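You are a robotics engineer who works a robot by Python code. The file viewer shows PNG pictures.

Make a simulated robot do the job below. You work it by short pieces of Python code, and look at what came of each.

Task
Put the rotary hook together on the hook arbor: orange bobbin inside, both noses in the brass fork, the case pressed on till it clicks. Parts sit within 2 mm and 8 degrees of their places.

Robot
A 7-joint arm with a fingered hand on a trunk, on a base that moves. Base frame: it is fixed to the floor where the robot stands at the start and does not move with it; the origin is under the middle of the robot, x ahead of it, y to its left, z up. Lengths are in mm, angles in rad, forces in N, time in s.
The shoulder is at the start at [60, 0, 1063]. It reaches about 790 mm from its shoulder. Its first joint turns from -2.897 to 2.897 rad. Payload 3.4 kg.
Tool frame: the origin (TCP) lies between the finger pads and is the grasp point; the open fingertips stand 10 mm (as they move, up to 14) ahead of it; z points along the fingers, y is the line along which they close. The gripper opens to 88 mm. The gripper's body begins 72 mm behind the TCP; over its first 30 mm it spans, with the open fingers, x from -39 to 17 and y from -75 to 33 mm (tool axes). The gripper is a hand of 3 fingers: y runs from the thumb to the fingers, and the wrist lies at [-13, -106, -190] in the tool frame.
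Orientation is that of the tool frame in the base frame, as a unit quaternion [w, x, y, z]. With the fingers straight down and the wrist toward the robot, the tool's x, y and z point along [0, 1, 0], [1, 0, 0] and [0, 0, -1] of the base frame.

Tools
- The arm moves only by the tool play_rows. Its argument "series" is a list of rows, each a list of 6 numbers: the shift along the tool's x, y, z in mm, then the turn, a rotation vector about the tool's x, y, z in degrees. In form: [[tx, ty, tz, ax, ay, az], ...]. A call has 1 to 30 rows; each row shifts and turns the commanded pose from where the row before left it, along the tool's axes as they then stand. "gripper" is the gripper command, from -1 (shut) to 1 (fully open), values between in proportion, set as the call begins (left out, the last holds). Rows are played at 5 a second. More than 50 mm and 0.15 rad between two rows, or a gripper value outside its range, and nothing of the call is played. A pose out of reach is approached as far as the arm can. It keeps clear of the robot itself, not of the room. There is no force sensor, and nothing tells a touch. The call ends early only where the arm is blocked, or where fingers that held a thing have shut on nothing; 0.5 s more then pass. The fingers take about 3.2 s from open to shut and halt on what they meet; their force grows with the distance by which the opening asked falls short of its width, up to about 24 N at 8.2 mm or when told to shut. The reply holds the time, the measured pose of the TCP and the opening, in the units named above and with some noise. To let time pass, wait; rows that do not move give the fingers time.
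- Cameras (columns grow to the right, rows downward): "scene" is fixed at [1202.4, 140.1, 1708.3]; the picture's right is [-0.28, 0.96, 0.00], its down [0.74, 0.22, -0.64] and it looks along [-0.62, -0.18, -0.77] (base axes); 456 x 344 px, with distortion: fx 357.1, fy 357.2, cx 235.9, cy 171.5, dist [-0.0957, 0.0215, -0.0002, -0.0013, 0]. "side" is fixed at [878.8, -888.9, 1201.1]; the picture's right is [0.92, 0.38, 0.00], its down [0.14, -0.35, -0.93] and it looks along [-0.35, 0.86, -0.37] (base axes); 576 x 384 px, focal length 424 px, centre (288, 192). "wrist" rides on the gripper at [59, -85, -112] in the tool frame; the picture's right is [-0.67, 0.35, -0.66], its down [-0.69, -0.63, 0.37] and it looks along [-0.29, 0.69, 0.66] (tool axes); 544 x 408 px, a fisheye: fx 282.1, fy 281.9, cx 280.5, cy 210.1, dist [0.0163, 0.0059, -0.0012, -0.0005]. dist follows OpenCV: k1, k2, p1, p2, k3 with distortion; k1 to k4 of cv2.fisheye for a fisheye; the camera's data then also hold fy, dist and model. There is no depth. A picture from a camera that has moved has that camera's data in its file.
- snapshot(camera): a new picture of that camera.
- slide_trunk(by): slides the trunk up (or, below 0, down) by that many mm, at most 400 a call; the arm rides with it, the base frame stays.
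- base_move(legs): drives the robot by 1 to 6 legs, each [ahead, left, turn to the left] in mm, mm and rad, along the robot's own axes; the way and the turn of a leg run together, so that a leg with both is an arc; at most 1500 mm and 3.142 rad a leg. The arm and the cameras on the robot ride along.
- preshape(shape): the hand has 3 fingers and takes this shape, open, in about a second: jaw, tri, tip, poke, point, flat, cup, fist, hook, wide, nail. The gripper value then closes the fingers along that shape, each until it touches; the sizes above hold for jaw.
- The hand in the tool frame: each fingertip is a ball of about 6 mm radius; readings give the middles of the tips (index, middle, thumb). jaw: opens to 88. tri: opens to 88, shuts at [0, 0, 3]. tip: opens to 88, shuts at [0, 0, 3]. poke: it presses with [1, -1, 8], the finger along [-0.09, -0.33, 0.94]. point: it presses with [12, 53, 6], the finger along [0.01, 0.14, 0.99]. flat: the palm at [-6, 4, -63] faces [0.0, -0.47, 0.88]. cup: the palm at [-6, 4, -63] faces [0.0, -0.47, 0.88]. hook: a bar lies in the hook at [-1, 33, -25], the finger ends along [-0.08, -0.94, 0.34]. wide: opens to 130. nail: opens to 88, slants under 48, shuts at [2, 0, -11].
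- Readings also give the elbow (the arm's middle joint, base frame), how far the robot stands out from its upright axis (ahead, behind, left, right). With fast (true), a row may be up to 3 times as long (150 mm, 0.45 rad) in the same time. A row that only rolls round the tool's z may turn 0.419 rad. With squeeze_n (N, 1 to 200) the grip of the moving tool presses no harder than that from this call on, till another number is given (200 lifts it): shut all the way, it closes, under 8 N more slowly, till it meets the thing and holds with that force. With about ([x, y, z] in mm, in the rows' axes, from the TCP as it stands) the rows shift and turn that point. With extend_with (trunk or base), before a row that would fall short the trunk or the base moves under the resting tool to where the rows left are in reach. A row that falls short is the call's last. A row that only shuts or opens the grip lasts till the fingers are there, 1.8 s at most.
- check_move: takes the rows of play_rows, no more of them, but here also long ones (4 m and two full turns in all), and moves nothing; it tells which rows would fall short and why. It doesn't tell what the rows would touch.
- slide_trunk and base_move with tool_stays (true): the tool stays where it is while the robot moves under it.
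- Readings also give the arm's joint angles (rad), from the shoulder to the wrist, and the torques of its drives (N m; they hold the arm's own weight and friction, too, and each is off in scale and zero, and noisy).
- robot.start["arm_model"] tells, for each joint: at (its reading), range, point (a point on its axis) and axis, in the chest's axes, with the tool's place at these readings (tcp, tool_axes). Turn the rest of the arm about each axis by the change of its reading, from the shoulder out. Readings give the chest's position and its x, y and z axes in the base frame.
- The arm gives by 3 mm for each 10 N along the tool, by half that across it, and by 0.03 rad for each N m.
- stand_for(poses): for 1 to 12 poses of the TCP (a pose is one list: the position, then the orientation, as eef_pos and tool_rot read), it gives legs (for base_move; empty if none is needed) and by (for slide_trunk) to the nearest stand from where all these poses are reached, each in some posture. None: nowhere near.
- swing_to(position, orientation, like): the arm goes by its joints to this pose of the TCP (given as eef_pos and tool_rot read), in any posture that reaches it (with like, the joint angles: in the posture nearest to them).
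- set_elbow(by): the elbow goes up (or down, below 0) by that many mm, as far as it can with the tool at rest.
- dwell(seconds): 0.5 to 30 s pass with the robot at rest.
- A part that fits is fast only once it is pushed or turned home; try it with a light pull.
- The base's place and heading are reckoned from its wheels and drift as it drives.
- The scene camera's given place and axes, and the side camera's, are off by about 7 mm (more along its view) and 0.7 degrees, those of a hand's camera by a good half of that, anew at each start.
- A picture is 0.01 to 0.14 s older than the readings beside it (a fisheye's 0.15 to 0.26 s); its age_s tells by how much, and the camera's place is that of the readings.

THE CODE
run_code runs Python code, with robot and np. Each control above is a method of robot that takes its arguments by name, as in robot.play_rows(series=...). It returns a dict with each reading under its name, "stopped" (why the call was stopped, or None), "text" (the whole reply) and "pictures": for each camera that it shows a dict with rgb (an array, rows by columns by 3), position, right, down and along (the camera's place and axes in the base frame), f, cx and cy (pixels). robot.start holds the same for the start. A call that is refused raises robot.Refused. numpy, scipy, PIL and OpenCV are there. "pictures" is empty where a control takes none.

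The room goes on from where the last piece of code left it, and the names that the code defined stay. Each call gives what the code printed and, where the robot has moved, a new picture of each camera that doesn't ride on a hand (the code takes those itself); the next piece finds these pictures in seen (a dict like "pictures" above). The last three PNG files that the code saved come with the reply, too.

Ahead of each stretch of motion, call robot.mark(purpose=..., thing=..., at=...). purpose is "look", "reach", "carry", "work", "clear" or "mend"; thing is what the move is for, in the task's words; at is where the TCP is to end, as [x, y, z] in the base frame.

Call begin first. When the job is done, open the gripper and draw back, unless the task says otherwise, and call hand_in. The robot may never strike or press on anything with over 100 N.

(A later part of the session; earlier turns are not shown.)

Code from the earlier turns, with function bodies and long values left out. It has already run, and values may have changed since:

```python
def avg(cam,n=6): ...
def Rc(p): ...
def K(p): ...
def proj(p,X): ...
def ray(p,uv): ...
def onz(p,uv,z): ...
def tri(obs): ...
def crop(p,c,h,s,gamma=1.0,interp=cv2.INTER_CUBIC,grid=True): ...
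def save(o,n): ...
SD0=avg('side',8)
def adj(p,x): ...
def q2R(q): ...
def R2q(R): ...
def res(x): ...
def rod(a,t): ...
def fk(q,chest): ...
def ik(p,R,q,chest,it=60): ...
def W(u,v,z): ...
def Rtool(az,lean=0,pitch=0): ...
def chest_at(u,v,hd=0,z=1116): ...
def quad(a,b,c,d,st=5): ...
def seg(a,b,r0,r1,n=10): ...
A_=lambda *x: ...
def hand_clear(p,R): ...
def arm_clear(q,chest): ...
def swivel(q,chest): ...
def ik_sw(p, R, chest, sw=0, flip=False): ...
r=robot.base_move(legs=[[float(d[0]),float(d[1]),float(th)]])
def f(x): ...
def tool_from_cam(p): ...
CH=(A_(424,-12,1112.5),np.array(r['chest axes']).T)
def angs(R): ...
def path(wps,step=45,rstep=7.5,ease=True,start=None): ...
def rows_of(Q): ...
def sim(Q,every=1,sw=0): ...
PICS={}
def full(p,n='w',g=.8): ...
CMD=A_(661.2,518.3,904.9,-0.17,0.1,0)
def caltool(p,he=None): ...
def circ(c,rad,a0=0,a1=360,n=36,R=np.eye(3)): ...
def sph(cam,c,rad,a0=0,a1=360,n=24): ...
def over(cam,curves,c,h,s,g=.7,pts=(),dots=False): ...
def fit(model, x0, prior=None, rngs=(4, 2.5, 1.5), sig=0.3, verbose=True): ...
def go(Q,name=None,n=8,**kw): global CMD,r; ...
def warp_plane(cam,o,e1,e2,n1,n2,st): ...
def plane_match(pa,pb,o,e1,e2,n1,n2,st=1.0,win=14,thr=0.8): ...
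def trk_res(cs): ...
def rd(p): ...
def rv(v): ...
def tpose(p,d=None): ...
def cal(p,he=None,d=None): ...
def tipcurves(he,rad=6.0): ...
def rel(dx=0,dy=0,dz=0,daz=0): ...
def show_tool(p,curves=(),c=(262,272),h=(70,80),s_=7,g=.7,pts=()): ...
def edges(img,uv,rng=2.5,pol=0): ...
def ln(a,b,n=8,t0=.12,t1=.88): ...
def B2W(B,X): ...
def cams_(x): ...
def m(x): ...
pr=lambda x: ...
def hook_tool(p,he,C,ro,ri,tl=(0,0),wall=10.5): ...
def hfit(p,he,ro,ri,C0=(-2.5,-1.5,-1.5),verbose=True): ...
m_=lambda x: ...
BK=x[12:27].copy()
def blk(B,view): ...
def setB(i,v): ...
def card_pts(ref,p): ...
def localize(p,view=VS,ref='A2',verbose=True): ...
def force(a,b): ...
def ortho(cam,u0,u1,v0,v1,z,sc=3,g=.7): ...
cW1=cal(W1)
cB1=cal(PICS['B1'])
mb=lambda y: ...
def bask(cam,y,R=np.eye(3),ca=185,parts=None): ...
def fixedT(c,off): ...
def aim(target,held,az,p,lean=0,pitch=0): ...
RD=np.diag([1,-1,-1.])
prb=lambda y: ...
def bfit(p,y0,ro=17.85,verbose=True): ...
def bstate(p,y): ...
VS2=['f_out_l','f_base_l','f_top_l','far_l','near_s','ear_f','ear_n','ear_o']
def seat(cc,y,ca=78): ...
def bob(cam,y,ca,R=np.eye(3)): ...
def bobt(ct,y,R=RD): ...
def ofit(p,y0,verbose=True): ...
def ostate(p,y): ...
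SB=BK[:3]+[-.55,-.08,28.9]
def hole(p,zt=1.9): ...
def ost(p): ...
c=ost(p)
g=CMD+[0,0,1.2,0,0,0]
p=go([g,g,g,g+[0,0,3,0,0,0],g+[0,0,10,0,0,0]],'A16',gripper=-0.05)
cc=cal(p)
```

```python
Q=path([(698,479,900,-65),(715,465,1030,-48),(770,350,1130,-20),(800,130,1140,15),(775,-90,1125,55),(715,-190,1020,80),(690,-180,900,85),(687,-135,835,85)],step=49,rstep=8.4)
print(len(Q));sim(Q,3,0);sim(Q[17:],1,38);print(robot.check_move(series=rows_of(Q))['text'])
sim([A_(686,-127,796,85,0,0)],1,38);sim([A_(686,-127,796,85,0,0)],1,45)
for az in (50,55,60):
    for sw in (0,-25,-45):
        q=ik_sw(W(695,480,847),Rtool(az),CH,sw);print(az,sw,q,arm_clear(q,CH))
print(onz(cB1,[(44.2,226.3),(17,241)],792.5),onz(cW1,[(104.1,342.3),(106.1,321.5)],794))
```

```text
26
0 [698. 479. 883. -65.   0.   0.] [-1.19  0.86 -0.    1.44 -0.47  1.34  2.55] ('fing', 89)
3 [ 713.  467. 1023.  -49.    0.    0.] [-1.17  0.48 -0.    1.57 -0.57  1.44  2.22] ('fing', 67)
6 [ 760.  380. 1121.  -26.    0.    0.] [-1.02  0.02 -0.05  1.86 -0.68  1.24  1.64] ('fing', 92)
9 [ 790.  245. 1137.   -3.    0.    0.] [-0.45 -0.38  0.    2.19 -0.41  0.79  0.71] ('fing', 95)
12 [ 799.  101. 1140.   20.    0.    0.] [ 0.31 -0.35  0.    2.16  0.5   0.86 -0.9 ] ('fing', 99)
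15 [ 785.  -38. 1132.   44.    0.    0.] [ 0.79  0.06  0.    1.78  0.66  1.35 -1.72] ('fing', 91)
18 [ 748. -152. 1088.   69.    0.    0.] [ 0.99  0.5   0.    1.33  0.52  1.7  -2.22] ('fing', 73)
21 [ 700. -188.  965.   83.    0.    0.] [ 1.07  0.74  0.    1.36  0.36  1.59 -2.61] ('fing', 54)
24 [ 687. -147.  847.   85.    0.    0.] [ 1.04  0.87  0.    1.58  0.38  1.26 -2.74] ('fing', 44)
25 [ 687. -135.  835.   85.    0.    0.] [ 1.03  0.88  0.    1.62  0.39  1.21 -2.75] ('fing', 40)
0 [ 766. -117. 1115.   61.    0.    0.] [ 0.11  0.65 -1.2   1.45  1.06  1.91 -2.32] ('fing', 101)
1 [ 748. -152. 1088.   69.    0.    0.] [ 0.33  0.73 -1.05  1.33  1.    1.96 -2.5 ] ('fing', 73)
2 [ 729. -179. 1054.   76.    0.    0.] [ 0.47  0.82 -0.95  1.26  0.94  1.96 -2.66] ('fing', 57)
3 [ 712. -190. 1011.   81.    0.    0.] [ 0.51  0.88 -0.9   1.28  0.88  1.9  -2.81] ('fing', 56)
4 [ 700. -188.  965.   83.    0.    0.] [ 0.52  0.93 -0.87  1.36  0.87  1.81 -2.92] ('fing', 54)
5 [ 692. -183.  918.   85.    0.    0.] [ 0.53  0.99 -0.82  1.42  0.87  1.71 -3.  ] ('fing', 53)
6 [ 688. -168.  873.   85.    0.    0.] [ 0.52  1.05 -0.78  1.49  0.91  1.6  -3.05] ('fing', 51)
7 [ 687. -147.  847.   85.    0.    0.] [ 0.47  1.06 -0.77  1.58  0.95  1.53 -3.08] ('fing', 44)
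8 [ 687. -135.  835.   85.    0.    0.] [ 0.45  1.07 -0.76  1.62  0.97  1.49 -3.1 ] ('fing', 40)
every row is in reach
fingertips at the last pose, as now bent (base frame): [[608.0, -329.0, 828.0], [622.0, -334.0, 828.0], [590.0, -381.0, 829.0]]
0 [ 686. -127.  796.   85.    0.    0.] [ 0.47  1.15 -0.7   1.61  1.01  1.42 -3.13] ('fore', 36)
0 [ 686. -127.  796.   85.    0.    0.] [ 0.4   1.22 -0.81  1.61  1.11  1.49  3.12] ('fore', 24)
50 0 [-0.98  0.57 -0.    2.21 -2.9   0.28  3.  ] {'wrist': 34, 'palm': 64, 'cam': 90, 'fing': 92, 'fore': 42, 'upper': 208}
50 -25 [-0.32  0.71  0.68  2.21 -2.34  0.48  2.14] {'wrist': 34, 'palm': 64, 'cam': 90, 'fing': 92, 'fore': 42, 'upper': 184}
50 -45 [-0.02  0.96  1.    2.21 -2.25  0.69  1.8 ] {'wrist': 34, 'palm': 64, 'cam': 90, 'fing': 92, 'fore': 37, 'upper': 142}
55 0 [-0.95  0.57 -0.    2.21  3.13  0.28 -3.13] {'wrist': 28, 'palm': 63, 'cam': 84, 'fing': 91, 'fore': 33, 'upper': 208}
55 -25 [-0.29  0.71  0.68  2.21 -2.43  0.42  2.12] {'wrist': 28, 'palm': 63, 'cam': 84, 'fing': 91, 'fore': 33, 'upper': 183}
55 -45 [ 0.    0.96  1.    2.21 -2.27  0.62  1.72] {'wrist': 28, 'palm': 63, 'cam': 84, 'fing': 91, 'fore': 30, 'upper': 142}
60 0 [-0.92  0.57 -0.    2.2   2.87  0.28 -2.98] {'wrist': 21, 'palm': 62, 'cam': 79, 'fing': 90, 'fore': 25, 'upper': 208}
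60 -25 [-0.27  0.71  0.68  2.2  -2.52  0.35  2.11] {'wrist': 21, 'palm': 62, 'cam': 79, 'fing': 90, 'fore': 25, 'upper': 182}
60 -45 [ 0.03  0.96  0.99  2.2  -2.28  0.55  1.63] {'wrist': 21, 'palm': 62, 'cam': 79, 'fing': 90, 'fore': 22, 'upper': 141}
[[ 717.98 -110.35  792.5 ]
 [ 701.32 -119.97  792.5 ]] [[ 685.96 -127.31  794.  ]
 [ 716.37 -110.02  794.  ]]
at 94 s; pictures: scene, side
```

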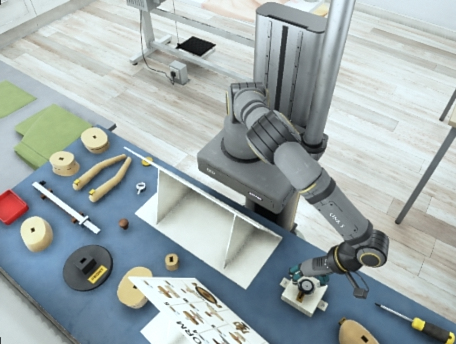

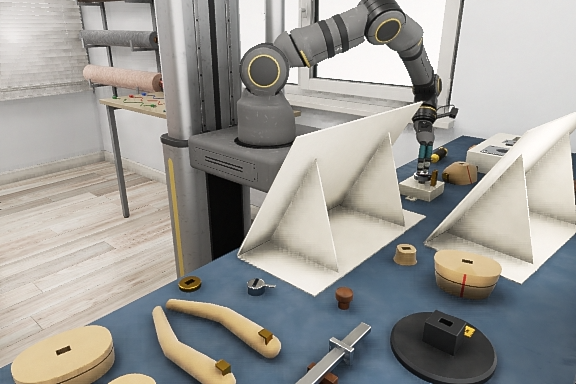

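```python
Q=path([(698,479,900,-65),(715,465,1030,-48),(770,350,1130,-20),(800,130,1140,15),(775,-90,1125,55),(715,-190,1020,80),(690,-180,900,85),(688,-130,828,85)],step=49,rstep=8.4)
robot.mark(purpose='reach',thing='bobbin case',at=[float(x) for x in W(686,-127,796)])
p=go(Q,'C1');full(p)
c=cal(p);print(arm_clear(r['joint angles'],CH))
save(over(c,[circ((686.5,-127.5,794),14.8),circ((686.5,-127.5,779.5),14.8)],proj(c,(692,-124,792))[0],50,10,.7),'b')
```

```text
cmd [ 688. -130.  828.   85.    0.    0.] cam [ 3.29  0.95 -3.84  0.23  0.01 -0.03] eef [ 2.38  0.95 -4.3 ] open 43.0 [[4.8, 27.0, 3.3], [-10.0, 27.7, 2.6], [0.1, -28.0, 2.7]]
  q [0.702, 0.951, -0.396, 1.627, 0.709, 1.306, -2.953] sw 19 tq [0.21, -8.56, -1.17, -2.67, 0.07, 0.61, -0.02] chest [423.8, -12.3, 1112.2] t 101.1
{'wrist': 73, 'palm': 42, 'cam': 112, 'fing': 42, 'fore': 77, 'upper': 160}
at 101 s; pictures: scene, side, w.png, b.png
```

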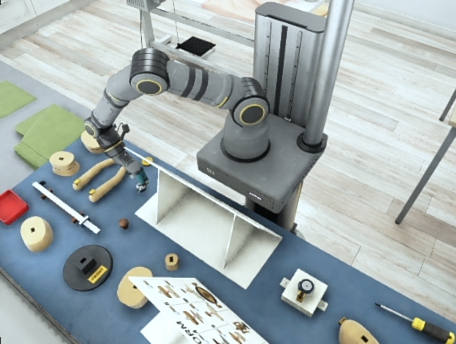

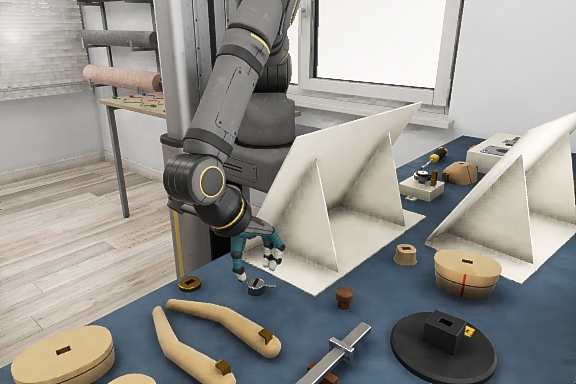

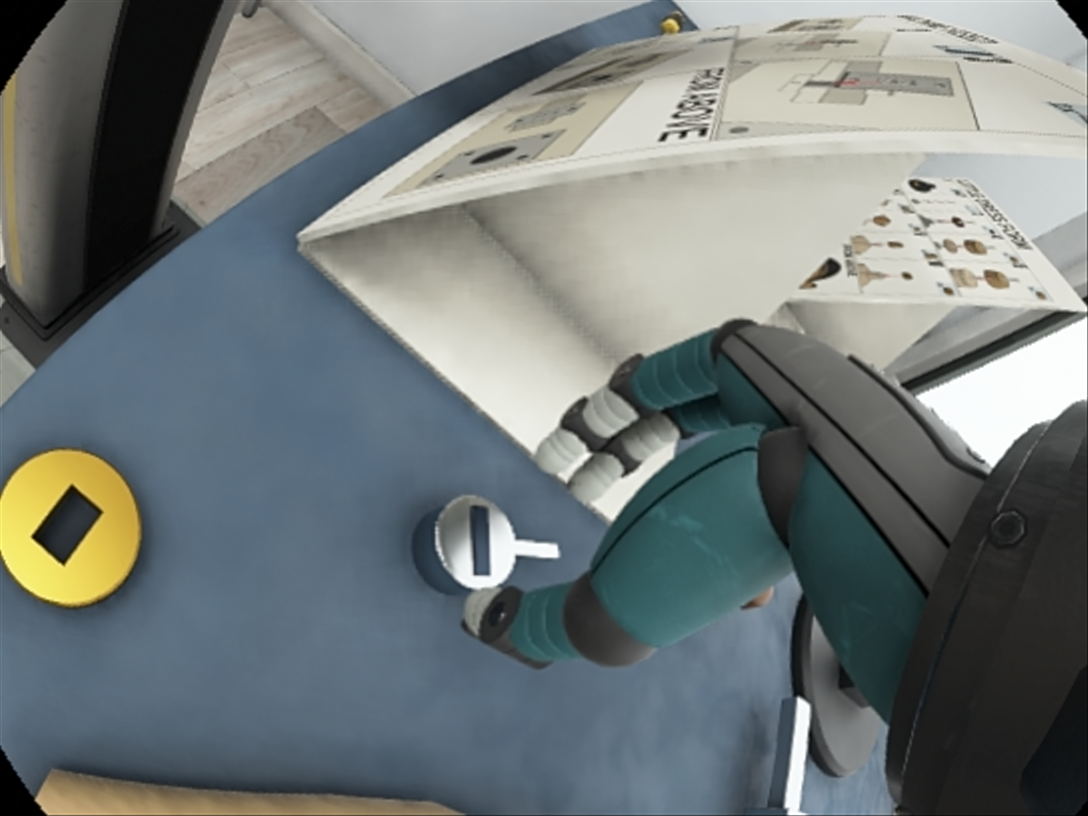

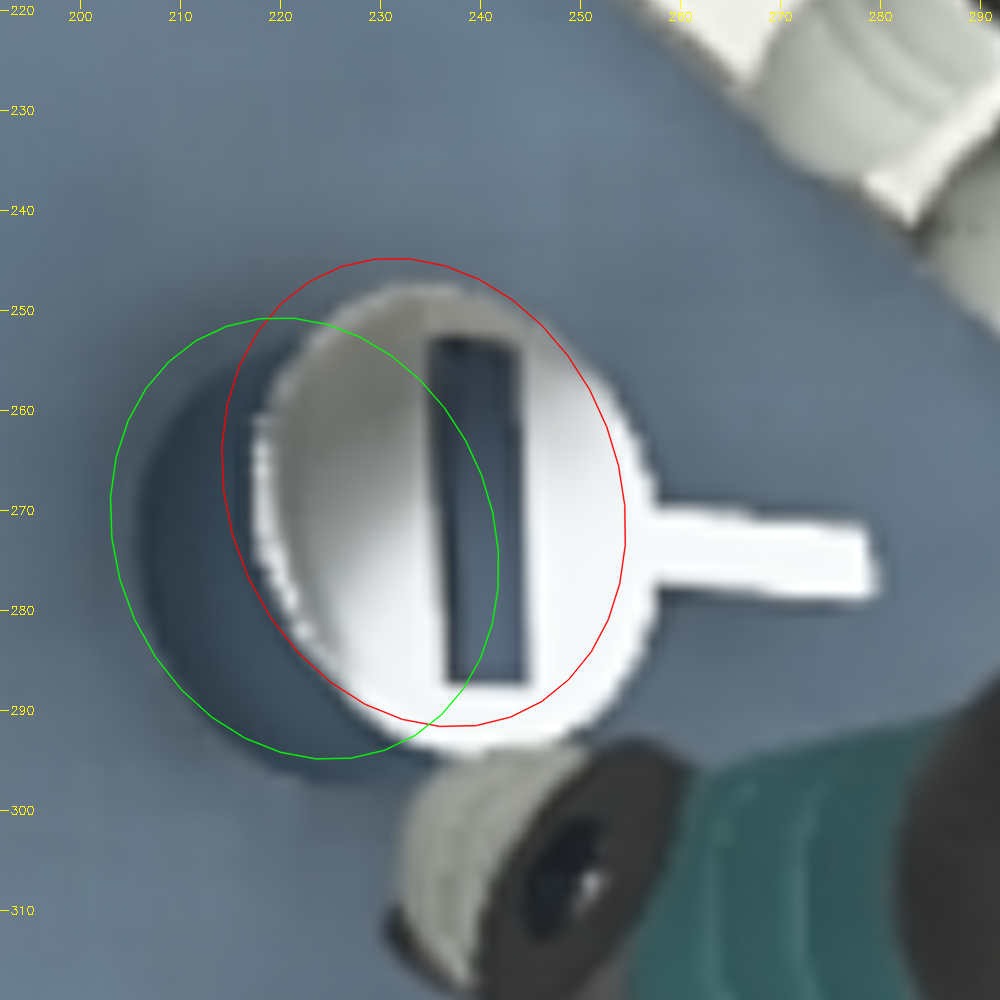

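```python
# y: u,v,z0,ro,h,az,nl,nw,nd,ll,lw,lh
def case(cam,y,ca,R=np.eye(3),parts=None):
    C=y[:3];ro,h,az,nl,nw,nd,ll,lw,lh=y[3:12];up=R[:,2];Rn=R@rod([0,0,1],np.radians(az));N=lambda X:X@Rn.T+C
    D={'top_n':lambda:(circ(C+h*up,ro,ca-150,ca+50,24,R),1),'top_r':lambda:(circ(C+h*up,ro,az-50,az-18,6,R),1),'bot':lambda:(circ(C,ro,ca-60,ca+65,14,R),-1),
       'n_l':lambda:(N(ln((ro+1,nw,h-nd),(nl,nw,h-nd))),-1),'n_r':lambda:(N(ln((ro+1,-nw,h-nd),(nl,-nw,h-nd))),1),'n_e':lambda:(N(ln((nl,nw,h-nd),(nl,-nw,h-nd),3,.3,.7)),-1),
       'l_far':lambda:(N(ln((lw,-ll,h+lh),(lw,ll,h+lh),10)),-1),'l_near':lambda:(N(ln((-lw,-ll,h),(-lw,ll,h),10)),1),'l_l':lambda:(N(ln((-lw,ll,h+lh),(lw,ll,h+lh),4,.25,.75)),1),'l_r':lambda:(N(ln((-lw,-ll,h),(lw,-ll,h),4,.25,.75)),-1)}
    return [(cam,)+D[k]() for k in (parts or D)]
cC=cal(PICS['C1'])
y0=np.r_[onz(cC,(237.7,270.7),794)[:2],779.5,14.8,14.5,30,35.5,2.4,.3,11,3,1]
yc,E=fit(lambda y:case(cC,y,232),y0,lambda y:A_((y[2]-779.5)/.1,(y[8]-.3)/.7),rngs=(2.5,1.5,1.2))
save(over(cC,[c[1] for c in case(cC,yc,232)],(242,272),45,11,.7,pts=np.vstack(E)),'a')
tip=yc[:3]+rod([0,0,1],np.radians(yc[5]))@[yc[6],0,yc[4]-yc[8]]
print(tri([(cC,proj(cC,tip)[0]),(cB1,(44.2,226.3)),(cW1,(106.1,321.5))]),tip)
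print(tri([(cC,(149,118.5)),(cW1,(41,371.5))]))
```

```text
fit [ 688.79 -128.24  779.5    14.81   15.44   28.74   33.77    2.41    0.83
   10.67    2.4     3.29] 
 sd [0.09 0.1  0.1  0.06 0.18 0.42 0.6  0.06 0.64 0.08 0.11 0.24] rms px [0.22, 0.14, 0.14, 0.17, 0.16, 0.04, 0.15, 0.29, 0.09, 0.09]
(array([ 717.78, -110.76,  793.27]), [array([-0.9 , -1.71]), array([-0.4 ,  0.22]), array([ 0.77, -0.36])]) [ 718.41 -112.    794.11]
(array([580.04, -72.6 , 782.33]), [array([-1.53, -1.46]), array([ 0.41, -0.82])])
at 101 s; pictures: a.png
```

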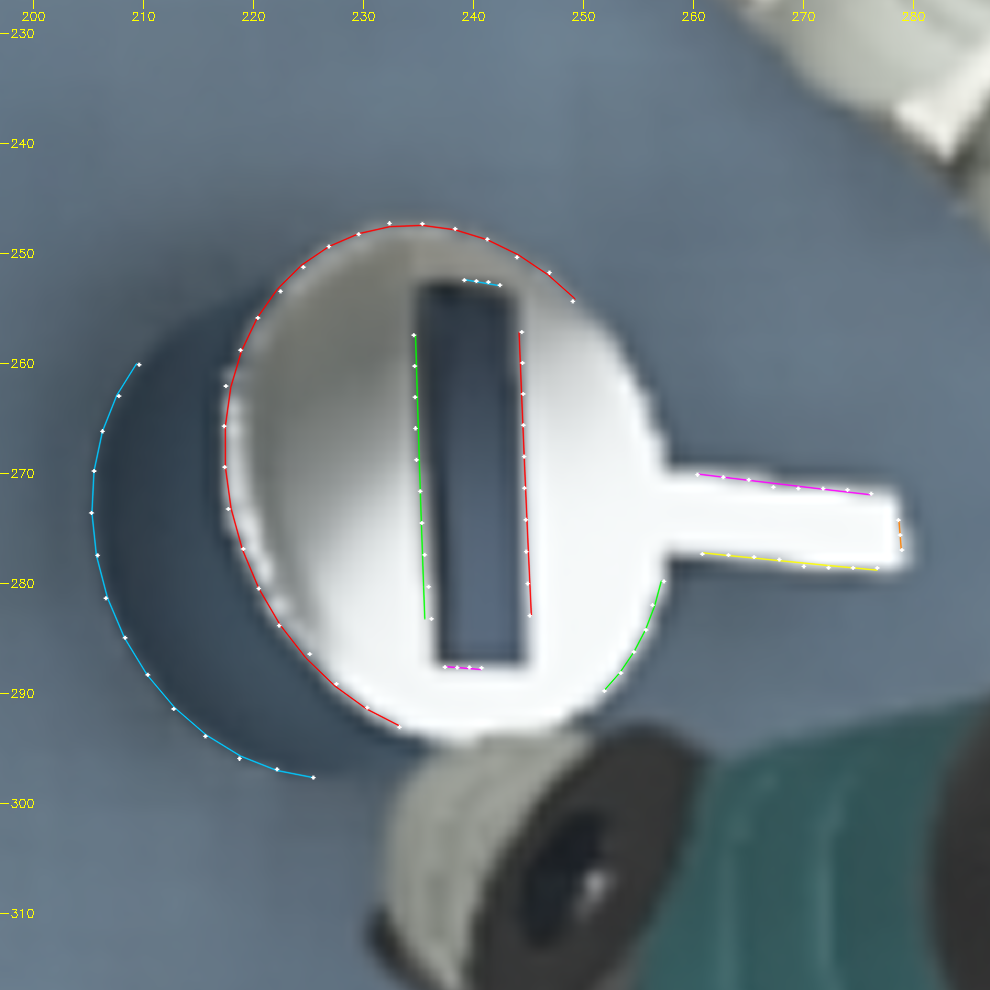

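```python
g=aim(yc[:3],(-1.8,-0.5,16.2),85,PICS['C1']);print(g)
p=go(path([g+[0,0,12,0,0,0],g],step=14),'C2',gripper=-0.08)
def cfit(p,y0,verbose=True,tilt=.03,zpr=None):
    ct=caltool(p)
    def mdl(y):
        R=rv(A_(y[4],y[5],0))@RD;yy=yc.copy();yy[:3]=y[:3];yy[5]=y[3]
        L=case(ct,yy,0,R,['n_l','l_far','l_near','l_l'])
        L=[(ct,L[0][1][:3],0),(ct,L[1][1][4:],-1),(ct,L[2][1][4:],1),L[3]]
        return L+[(ct,circ(y[:3]+yc[4]*R[:,2],yc[3],-50,45,16,R),0),(ct,circ(y[:3],yc[3],-30,35,12,R),0)]
    y,E=fit(mdl,np.r_[y0,0,0][:6],lambda y:np.r_[y[4:]/tilt,[] if zpr is None else (y[2]-zpr)/.1],rngs=(3,1.5,1.2),verbose=verbose)
    return y,mdl(y),E
pt,Rt=tpose(p);y0=np.r_[Rt.T@(yc[:3]-pt),yc[5]-85-90];print(y0)
yc2,cv_,E=cfit(p,y0,tilt=.003)
save(show_tool(p,[c[1] for c in cv_],c=(268,265),h=(50,55),s_=9,pts=np.vstack(E)),'a')
```

```text
[ 684.21 -128.54  799.77   85.      0.      0.  ]
cmd [ 684.21 -128.54  799.77   85.      0.      0.  ] cam [ 0.8   1.72 -4.38  0.16  0.04 -0.17] eef [ 0.01  2.5  -3.87] open 40.9 [[4.5, 25.4, 2.4], [-9.7, 27.8, 2.8], [-0.2, -27.2, 2.9]]
  q [0.808, 1.002, -0.271, 1.609, 0.639, 1.215, -2.936] sw 14 tq [0.2, -8.9, -1.04, -2.39, 0.07, 0.62, -0.02] chest [424.8, -11.5, 1113.3] t 103.0
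[  -4.3    -1.51   16.14 -146.26]
fit [  -4.11   -0.69   15.83 -146.04    0.     -0.  ] 
 sd [0.28 0.55 0.68 0.46 0.   0.  ] rms px [0.16, 0.26, 0.44, 0.38, 0.22, 0.21]
at 103 s; pictures: scene, side, a.png
```

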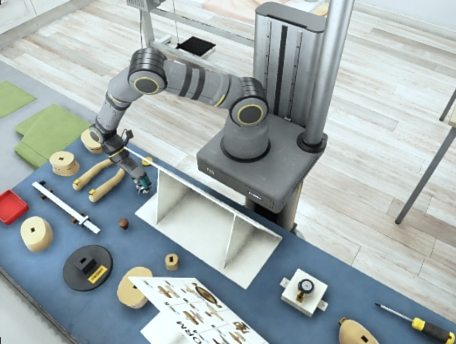

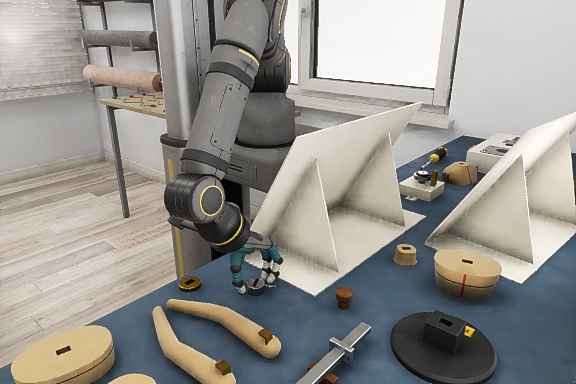

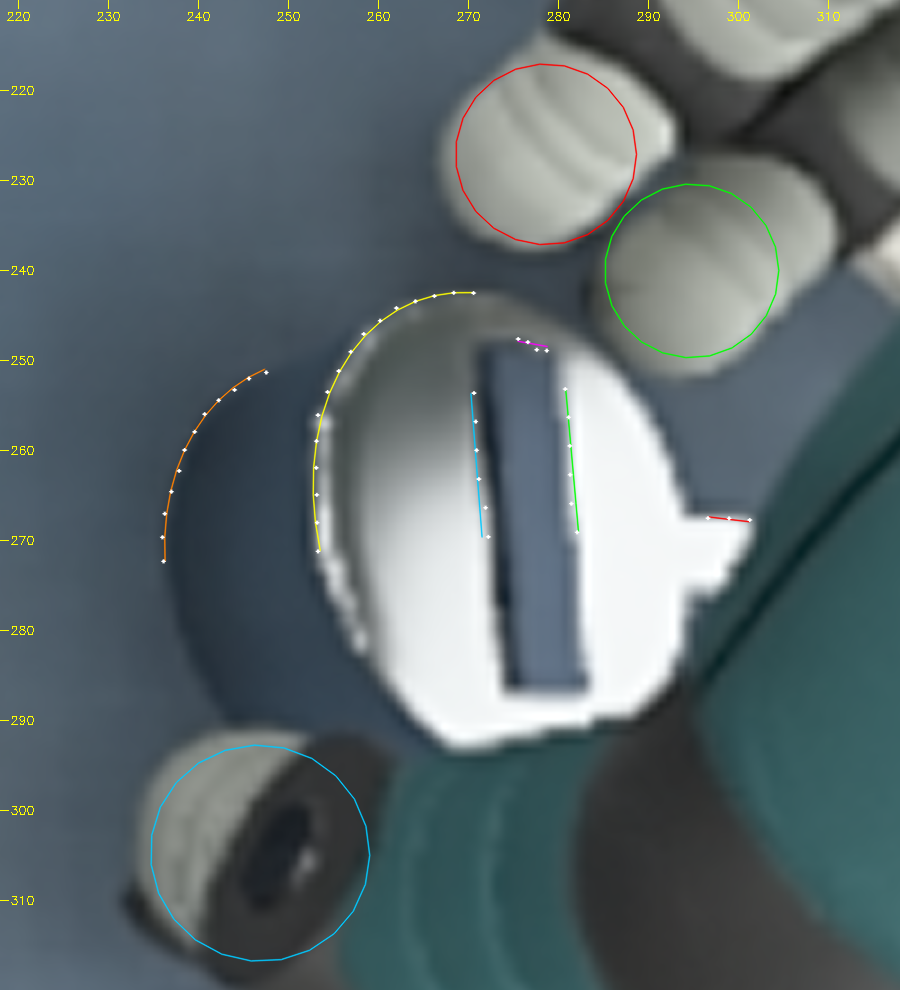

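```python
g=rel(-2.7,-0.5,-0.5)
p=go([g]*5,'C3',gripper=-1,squeeze_n=8)
yc3,cv_,E=cfit(p,yc2+[2.7,.5,.5,0,0,0],tilt=.005)
im=[show_tool(p,[c[1] for c in cv_],c=(265,265),h=(50,55),s_=7,pts=np.vstack(E))]
if 20<r['opening']<30:
    robot.mark(purpose='carry',thing='bobbin case',at=[float(x) for x in W(695,480,848)])
    p=go(path([CMD+[0,-3,20,0,0,0]],step=9),'C4')
    yc4,cv_,E=cfit(p,yc3)
    im.append(show_tool(p,[c[1] for c in cv_],c=(265,265),h=(50,55),s_=7,pts=np.vstack(E)))
save(np.hstack(im),'a')
Q=path([(688,-150,850,85),(692,-182,910,85),(715,-190,1020,80),(775,-90,1125,60),(800,130,1145,40),(760,400,1135,30),(700,520,1030,38),(694,495,920,52),(694,482,880,56.5)],step=49,rstep=8.4)
print(len(Q));sim(Q,3,0);sim(Q[17:],1,-35);print(robot.check_move(series=rows_of(Q))['text'])
```

```text
cmd [ 686.85 -129.27  800.27   85.      0.      0.  ] cam [ 0.33 -0.65 -3.63  0.17 -0.08 -0.08] eef [-0.13  0.94 -3.37] open 24.5 [[5.7, 16.2, 3.2], [-8.4, 17.4, 2.6], [-0.1, -18.8, 1.8]]
  q [0.806, 1.004, -0.269, 1.597, 0.639, 1.223, -2.927] sw 13 tq [0.41, -8.81, -1.04, -2.69, 0.06, 0.67, -0.03] chest [424.8, -11.5, 1113.3] t 105.0
fit [  -1.86   -1.01   16.42 -144.31    0.      0.02] 
 sd [0.3  0.6  0.75 0.44 0.   0.01] rms px [0.08, 0.34, 0.6, 0.08, 0.34, 0.22]
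cmd [ 686.85 -132.27  820.27   85.      0.      0.  ] cam [ 1.28 -0.54 -1.32  0.08 -0.05 -0.2 ] eef [-0.2  -0.64 -3.97] open 22.0 [[5.7, 16.2, 3.2], [-8.8, 16.8, 3.2], [1.3, -18.5, 2.9]]
  q [0.805, 0.951, -0.278, 1.611, 0.62, 1.257, -2.911] sw 13 tq [0.25, -8.65, -0.99, -2.66, 0.07, 0.63, 0.0] chest [424.8, -11.5, 1113.3] t 106.9
fit [  -1.79   -0.31   17.43 -144.41    0.01    0.1 ] 
 sd [0.32 0.74 0.9  0.5  0.02 0.01] rms px [0.07, 0.52, 0.37, 0.78, 0.6, 0.21]
27
0 [ 688. -145.  841.   85.    0.    0.] [ 1.04  0.88  0.    1.58  0.38  1.25 -2.75] ('fing', 45)
3 [ 702. -188.  972.   83.    0.    0.] [ 1.06  0.73  0.    1.35  0.36  1.6  -2.6 ] ('fing', 55)
6 [ 751. -148. 1092.   70.    0.    0.] [ 0.97  0.49  0.    1.33  0.52  1.71 -2.22] ('fing', 75)
9 [ 788.  -22. 1136.   52.    0.    0.] [ 0.74  0.07  0.    1.75  0.65  1.41 -1.78] ('fing', 97)
12 [ 800.  120. 1145.   41.    0.    0.] [ 0.33 -0.25  0.    2.06  0.63  1.07 -1.27] ('fing', 107)
15 [ 789.  261. 1143.   34.    0.    0.] [-0.24 -0.36  0.    2.15  0.3   0.75 -0.49] ('fing', 101)
18 [ 760.  400. 1135.   30.    0.    0.] [-0.77 -0.18  0.    2.03 -0.24  0.68  0.39] ('fing', 95)
21 [ 709.  508. 1063.   35.    0.    0.] [-1.08  0.09 -0.01  1.97 -0.53  0.55  0.84] ('fing', 138)
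24 [694. 497. 927.  51.   0.   0.] [-1.01  0.33 -0.    2.19 -1.76  0.07  1.86] ('wrist', 72)
26 [694. 482. 880.  56.   0.   0.] [-0.95  0.45 -0.    2.23  3.03  0.18 -3.06] ('wrist', 39)
0 [ 771.  355. 1138.   31.    0.    0.] [-1.89 -0.58 -0.95  2.09 -0.89  0.91  0.74] ('fing', 95)
1 [ 760.  400. 1135.   30.    0.    0.] [-2.17 -0.55 -1.08  2.03 -0.99  0.97  0.92] ('fing', 95)
2 [ 744.  443. 1121.   31.    0.    0.] [-2.45 -0.54 -1.25  1.98 -1.08  0.98  1.05] ('fing', 104)
3 [ 726.  479. 1096.   33.    0.    0.] [ 0.44  0.54  1.72  1.97 -1.17  0.97  1.17] ('fing', 119)
4 [ 709.  508. 1063.   35.    0.    0.] [ 0.21  0.56  1.54  1.97 -1.26  0.92  1.28] ('fing', 138)
5 [ 699.  519. 1019.   39.    0.    0.] [ 0.08  0.6   1.39  2.02 -1.39  0.83  1.36] ('wrist', 131)
6 [696. 510. 973.  45.   0.   0.] [ 0.06  0.63  1.28  2.12 -1.56  0.69  1.43] ('wrist', 102)
7 [694. 497. 927.  51.   0.   0.] [ 0.03  0.68  1.14  2.19 -1.8   0.56  1.53] ('wrist', 72)
8 [694. 487. 896.  55.   0.   0.] [-0.01  0.73  1.03  2.22 -2.01  0.5   1.64] ('wrist', 50)
9 [694. 482. 880.  56.   0.   0.] [-0.03  0.75  0.98  2.23 -2.13  0.48  1.71] ('wrist', 39)
every row is in reach
fingertips at the last pose, as now bent (base frame): [[824.0, 238.0, 875.0], [832.0, 227.0, 875.0], [798.0, 214.0, 875.0]]
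at 107 s; pictures: scene, side, a.png
```

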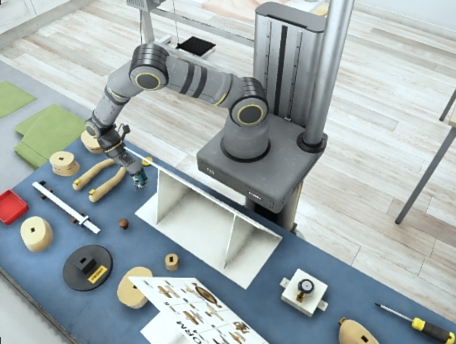

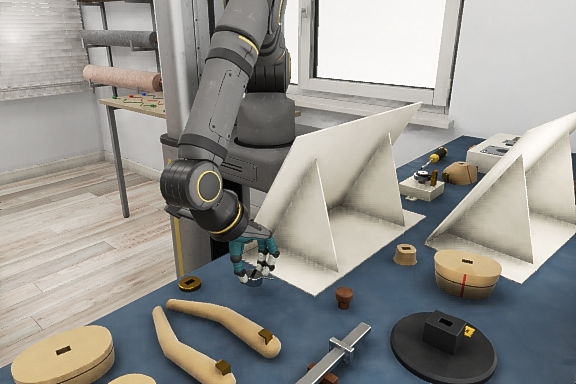

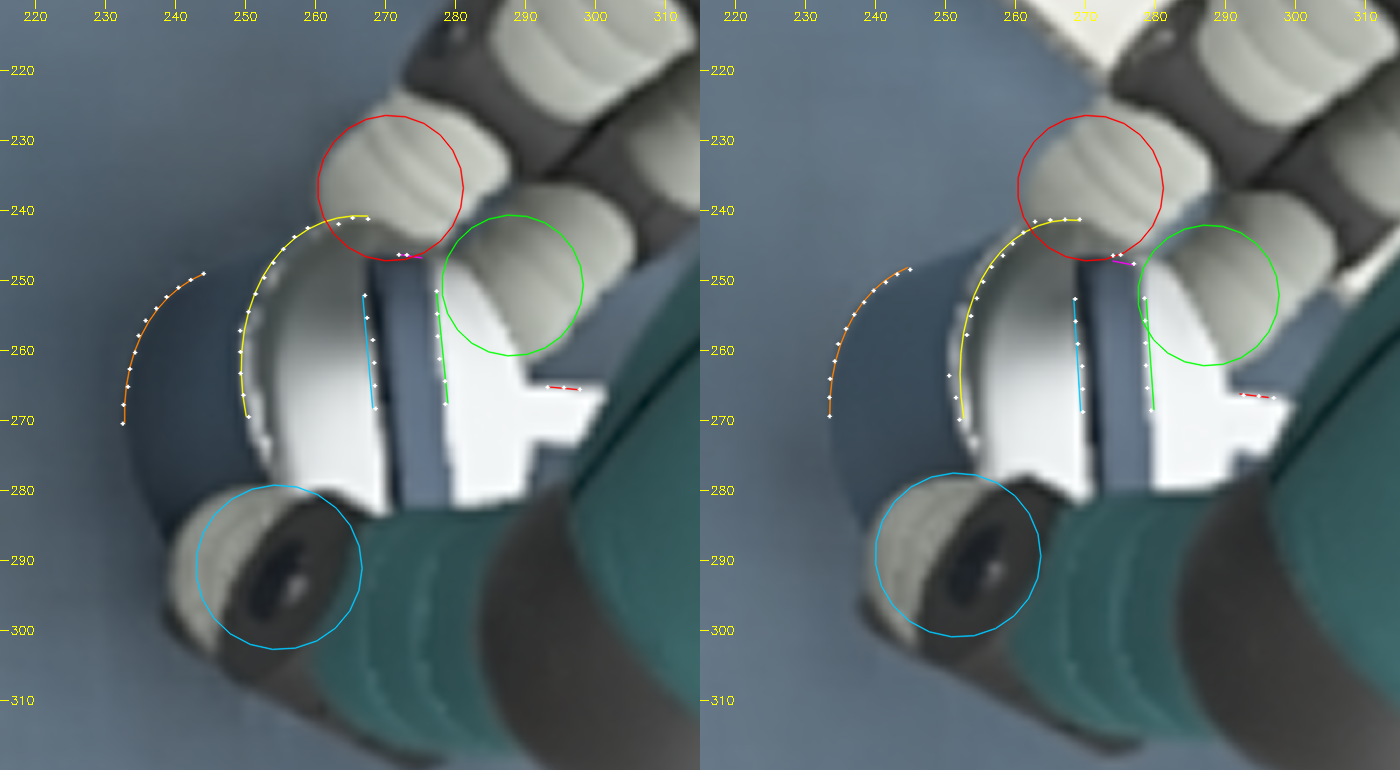

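```python
def still(name,sec=1.0):
    global r
    r=robot.dwell(seconds=sec);p=avg('wrist',8);p['r']=r;p['cmd']=CMD.copy();PICS[name]=p
    print('open',r['opening'],r['fingertips'],r['joint torques']);return p
p=still('C5',1.5)
yc5,cv_,E=cfit(p,yc4,tilt=.1);yc4,_,_=cfit(PICS['C4'],yc4,tilt=.1);cfit(PICS['C3'],yc3,tilt=.1);cfit(PICS['C2'],yc2,tilt=.1)
save(np.hstack([crop(PICS[k],(270,265),(38,50),7,.8) for k in('C3','C4','C5')]),'a')
save(np.hstack([crop(avg('side',8),(257,275),24,16,.7),crop(SD0,(257,283),24,16,.7)]),'b')
```

```text
open 22.0 [[5.7, 16.2, 3.2], [-8.8, 16.8, 3.2], [1.3, -18.5, 2.9]] [0.38, -8.75, -1.11, -2.68, 0.08, 0.65, -0.03]
fit [  -1.82   -0.48   17.87 -144.29    0.06    0.12] 
 sd [0.3  0.68 0.79 0.49 0.01 0.01] rms px [0.15, 0.49, 0.28, 0.53, 0.3, 0.16]
fit [  -1.85   -0.42   17.91 -144.36    0.06    0.12] 
 sd [0.3  0.68 0.79 0.49 0.01 0.01] rms px [0.15, 0.48, 0.3, 0.53, 0.31, 0.16]
fit [  -1.82   -0.92   16.59 -144.25    0.      0.02] 
 sd [0.3  0.64 0.76 0.46 0.01 0.01] rms px [0.11, 0.3, 0.62, 0.2, 0.34, 0.2]
fit [  -4.05   -1.05   15.55 -146.04    0.01   -0.01] 
 sd [0.3  0.62 0.73 0.49 0.01 0.01] rms px [0.18, 0.3, 0.42, 0.42, 0.2, 0.15]
at 108 s; pictures: scene, side, a.png, b.png
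```

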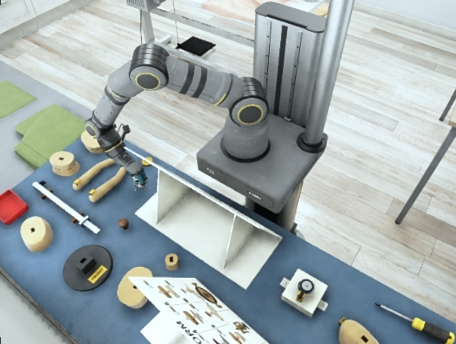

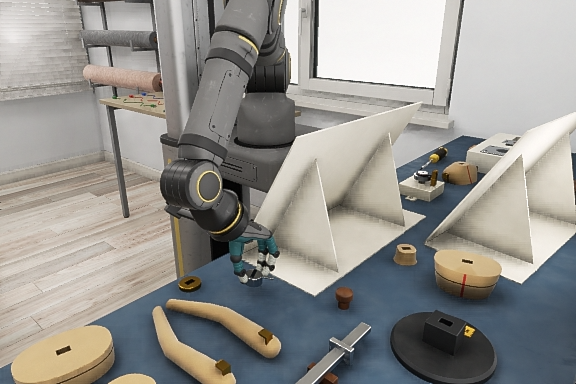

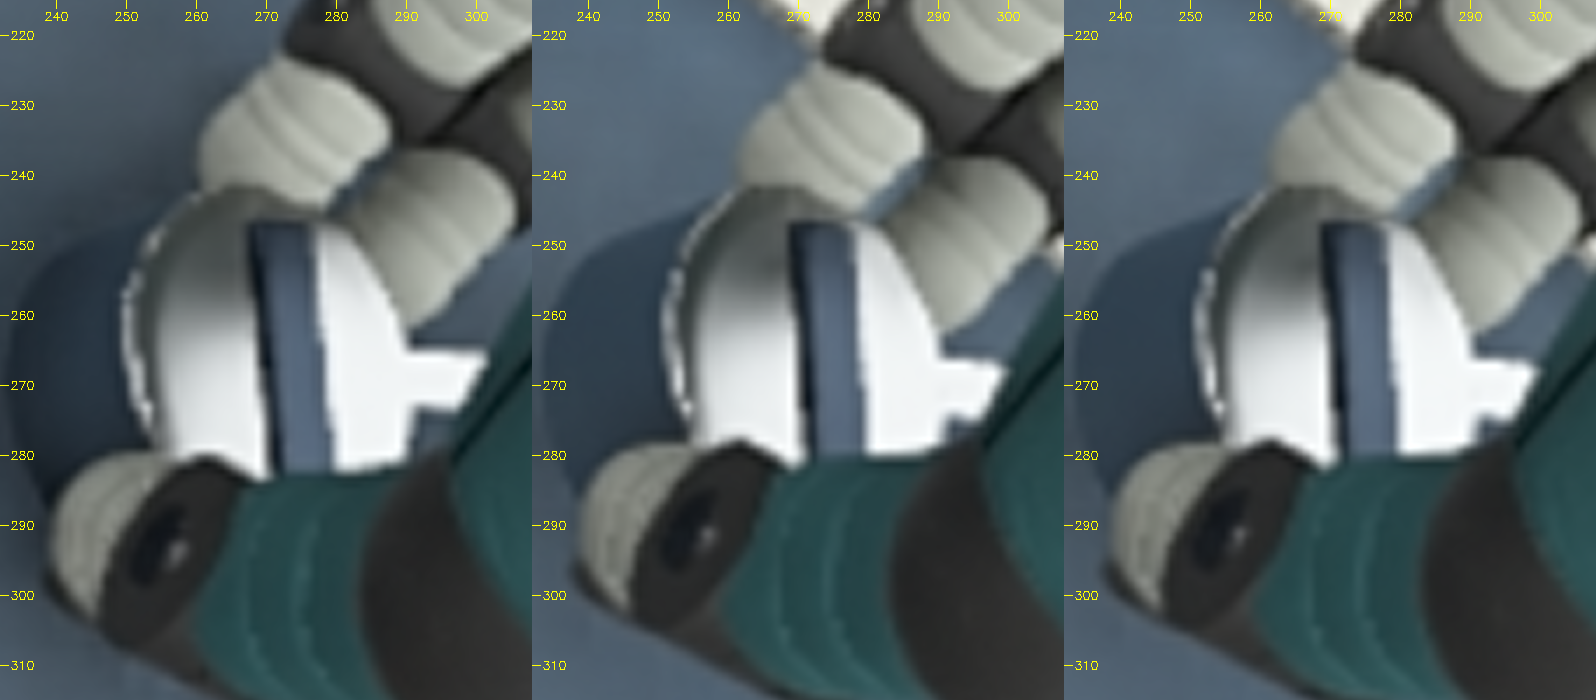

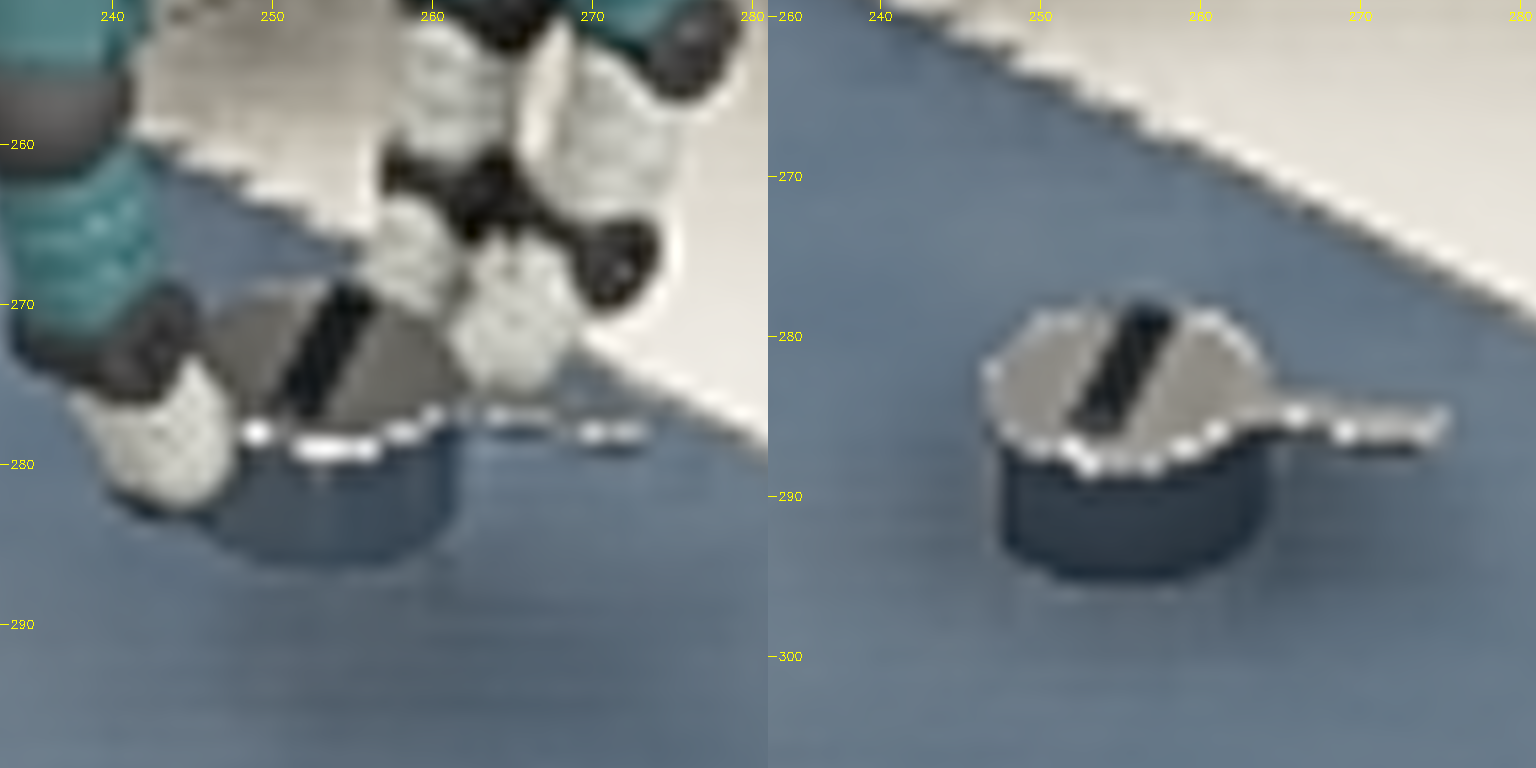

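```python
def cfit(p,y0,verbose=True,tilt=.05,zpr=None,pols=(1,0,1),t0=(0,0),rngs=(2,1.5,1.2)):
    ct=caltool(p)
    def mdl(y):
        R=rv(A_(y[4],y[5],0))@RD;yy=yc.copy();yy[:3]=y[:3];yy[5]=y[3];yy[10]=2.25;yy[11]=3.2
        L=case(ct,yy,0,R,['n_l','l_far','l_near','l_l','n_r'])
        L=[(ct,L[0][1][:3],0),(ct,L[4][1][:2],0),(ct,L[1][1][2:],-1),(ct,L[2][1][2:7],1)]
        return L+[(ct,circ(y[:3]+yc[4]*R[:,2],yc[3],-45,45,16,R),pols[0]),(ct,circ(y[:3],yc[3],-30,45,12,R),pols[1]),(ct,circ(y[:3]+yc[4]*R[:,2],yc[3],232,265,8,R),pols[2])]
    y,E=fit(mdl,np.r_[y0,0,0][:6],lambda y:np.r_[(y[4:]-t0)/tilt,[] if zpr is None else (y[2]-zpr)/.2],rngs=rngs,verbose=verbose)
    if verbose: print('  tilt deg',y[4:]*57.3)
    return y,mdl(y),E
cfit(PICS['C2'],yc2);yc3,_,_=cfit(PICS['C3'],yc3)
yc5,cv_,E=cfit(PICS['C5'],yc3+[0,.3,.3,0,.01,.02])
save(show_tool(PICS['C5'],[c[1] for c in cv_],c=(265,265),h=(45,45),s_=10,pts=np.vstack(E)),'a')
```

```text
fit [  -4.02   -1.1    15.47 -146.      0.02   -0.01] 
 sd [0.22 0.44 0.48 0.43 0.01 0.01] rms px [0.15, 0.32, 0.24, 0.22, 0.2, 0.16, 0.15]
  tilt deg [ 1.01 -0.44]
fit [  -1.84   -1.     16.67 -144.1     0.01    0.02] 
 sd [0.21 0.43 0.47 0.41 0.01 0.01] rms px [0.13, 0.17, 0.25, 0.43, 0.26, 0.15, 0.15]
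  tilt deg [0.8 1.4]
fit [  -1.77   -1.03   16.46 -146.61    0.04    0.04] 
 sd [0.19 0.41 0.45 0.43 0.01 0.01] rms px [0.11, 0.19, 0.21, 0.49, 0.36, 0.12, 0.21]
  tilt deg [2.29 2.53]
at 108 s; pictures: a.png
```

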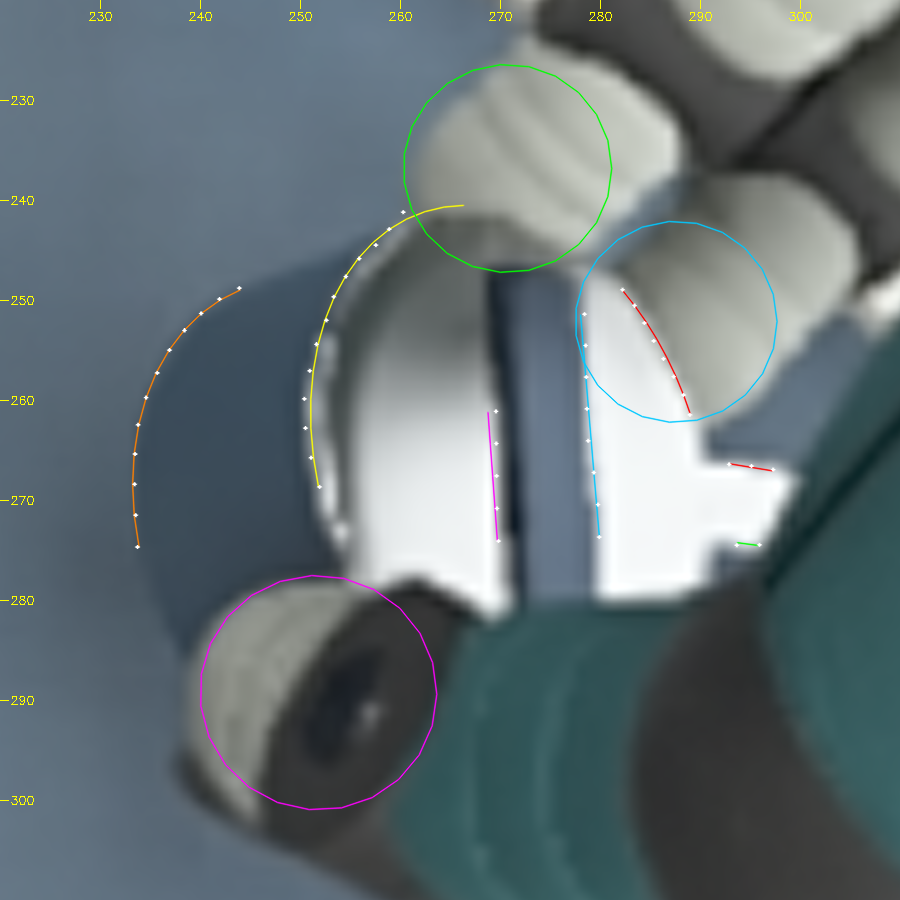

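```python
Q=path([(688,-150,850,85),(692,-182,910,85),(715,-190,1020,80),(775,-90,1125,60),(800,130,1145,40),(760,400,1135,30),(700,520,1030,38,1,-.5),(695,495,920,52,2.5,-1.4),(695,481,882,57,2.8,-1.6)],step=46,rstep=8)
print(len(Q))
p=go(Q,'A17');full(p);print(arm_clear(r['joint angles'],CH))
cc=cal(p)
sq=lambda a,z:B2W(BK,[(a,a,z),(a,-a,z),(-a,-a,z),(-a,a,z),(a,a,z)])
save(over(cc,[circ(SB,17.8),circ(SB,15.3),circ(BK[:3]+[0,0,24.2],22)]+[B2W(BK,ln(a,b,12,0,1)) for a,b in [((44.4,44.4,0),(44.4,-44.4,0)),((44.4,44.4,0),(-44.4,44.4,0)),((-44.4,44.4,0),(-44.4,-44.4,0)),((-44.4,-44.4,0),(44.4,-44.4,0))]],(235,275),(100,100),5,.7),'a')
```

```text
28
cmd [695.  481.  882.   57.    2.8  -1.6] cam [-1.8  -2.4   1.01  0.1   0.17 -0.06] eef [-1.79 -2.13 -0.8 ] open 23.5 [[4.1, 16.4, 2.6], [-10.7, 17.4, 3.0], [0.8, -19.2, 2.2]]
  q [-0.148, 0.642, 0.862, 2.264, -2.267, 0.456, 1.909] sw -27 tq [0.3, -5.61, 1.82, -2.58, -0.1, 0.23, -0.03] chest [424.2, -11.1, 1112.0] t 116.3
{'wrist': 42, 'palm': 62, 'cam': 92, 'fing': 84, 'fore': 54, 'upper': 190}
at 116 s; pictures: scene, side, w.png, a.png
```

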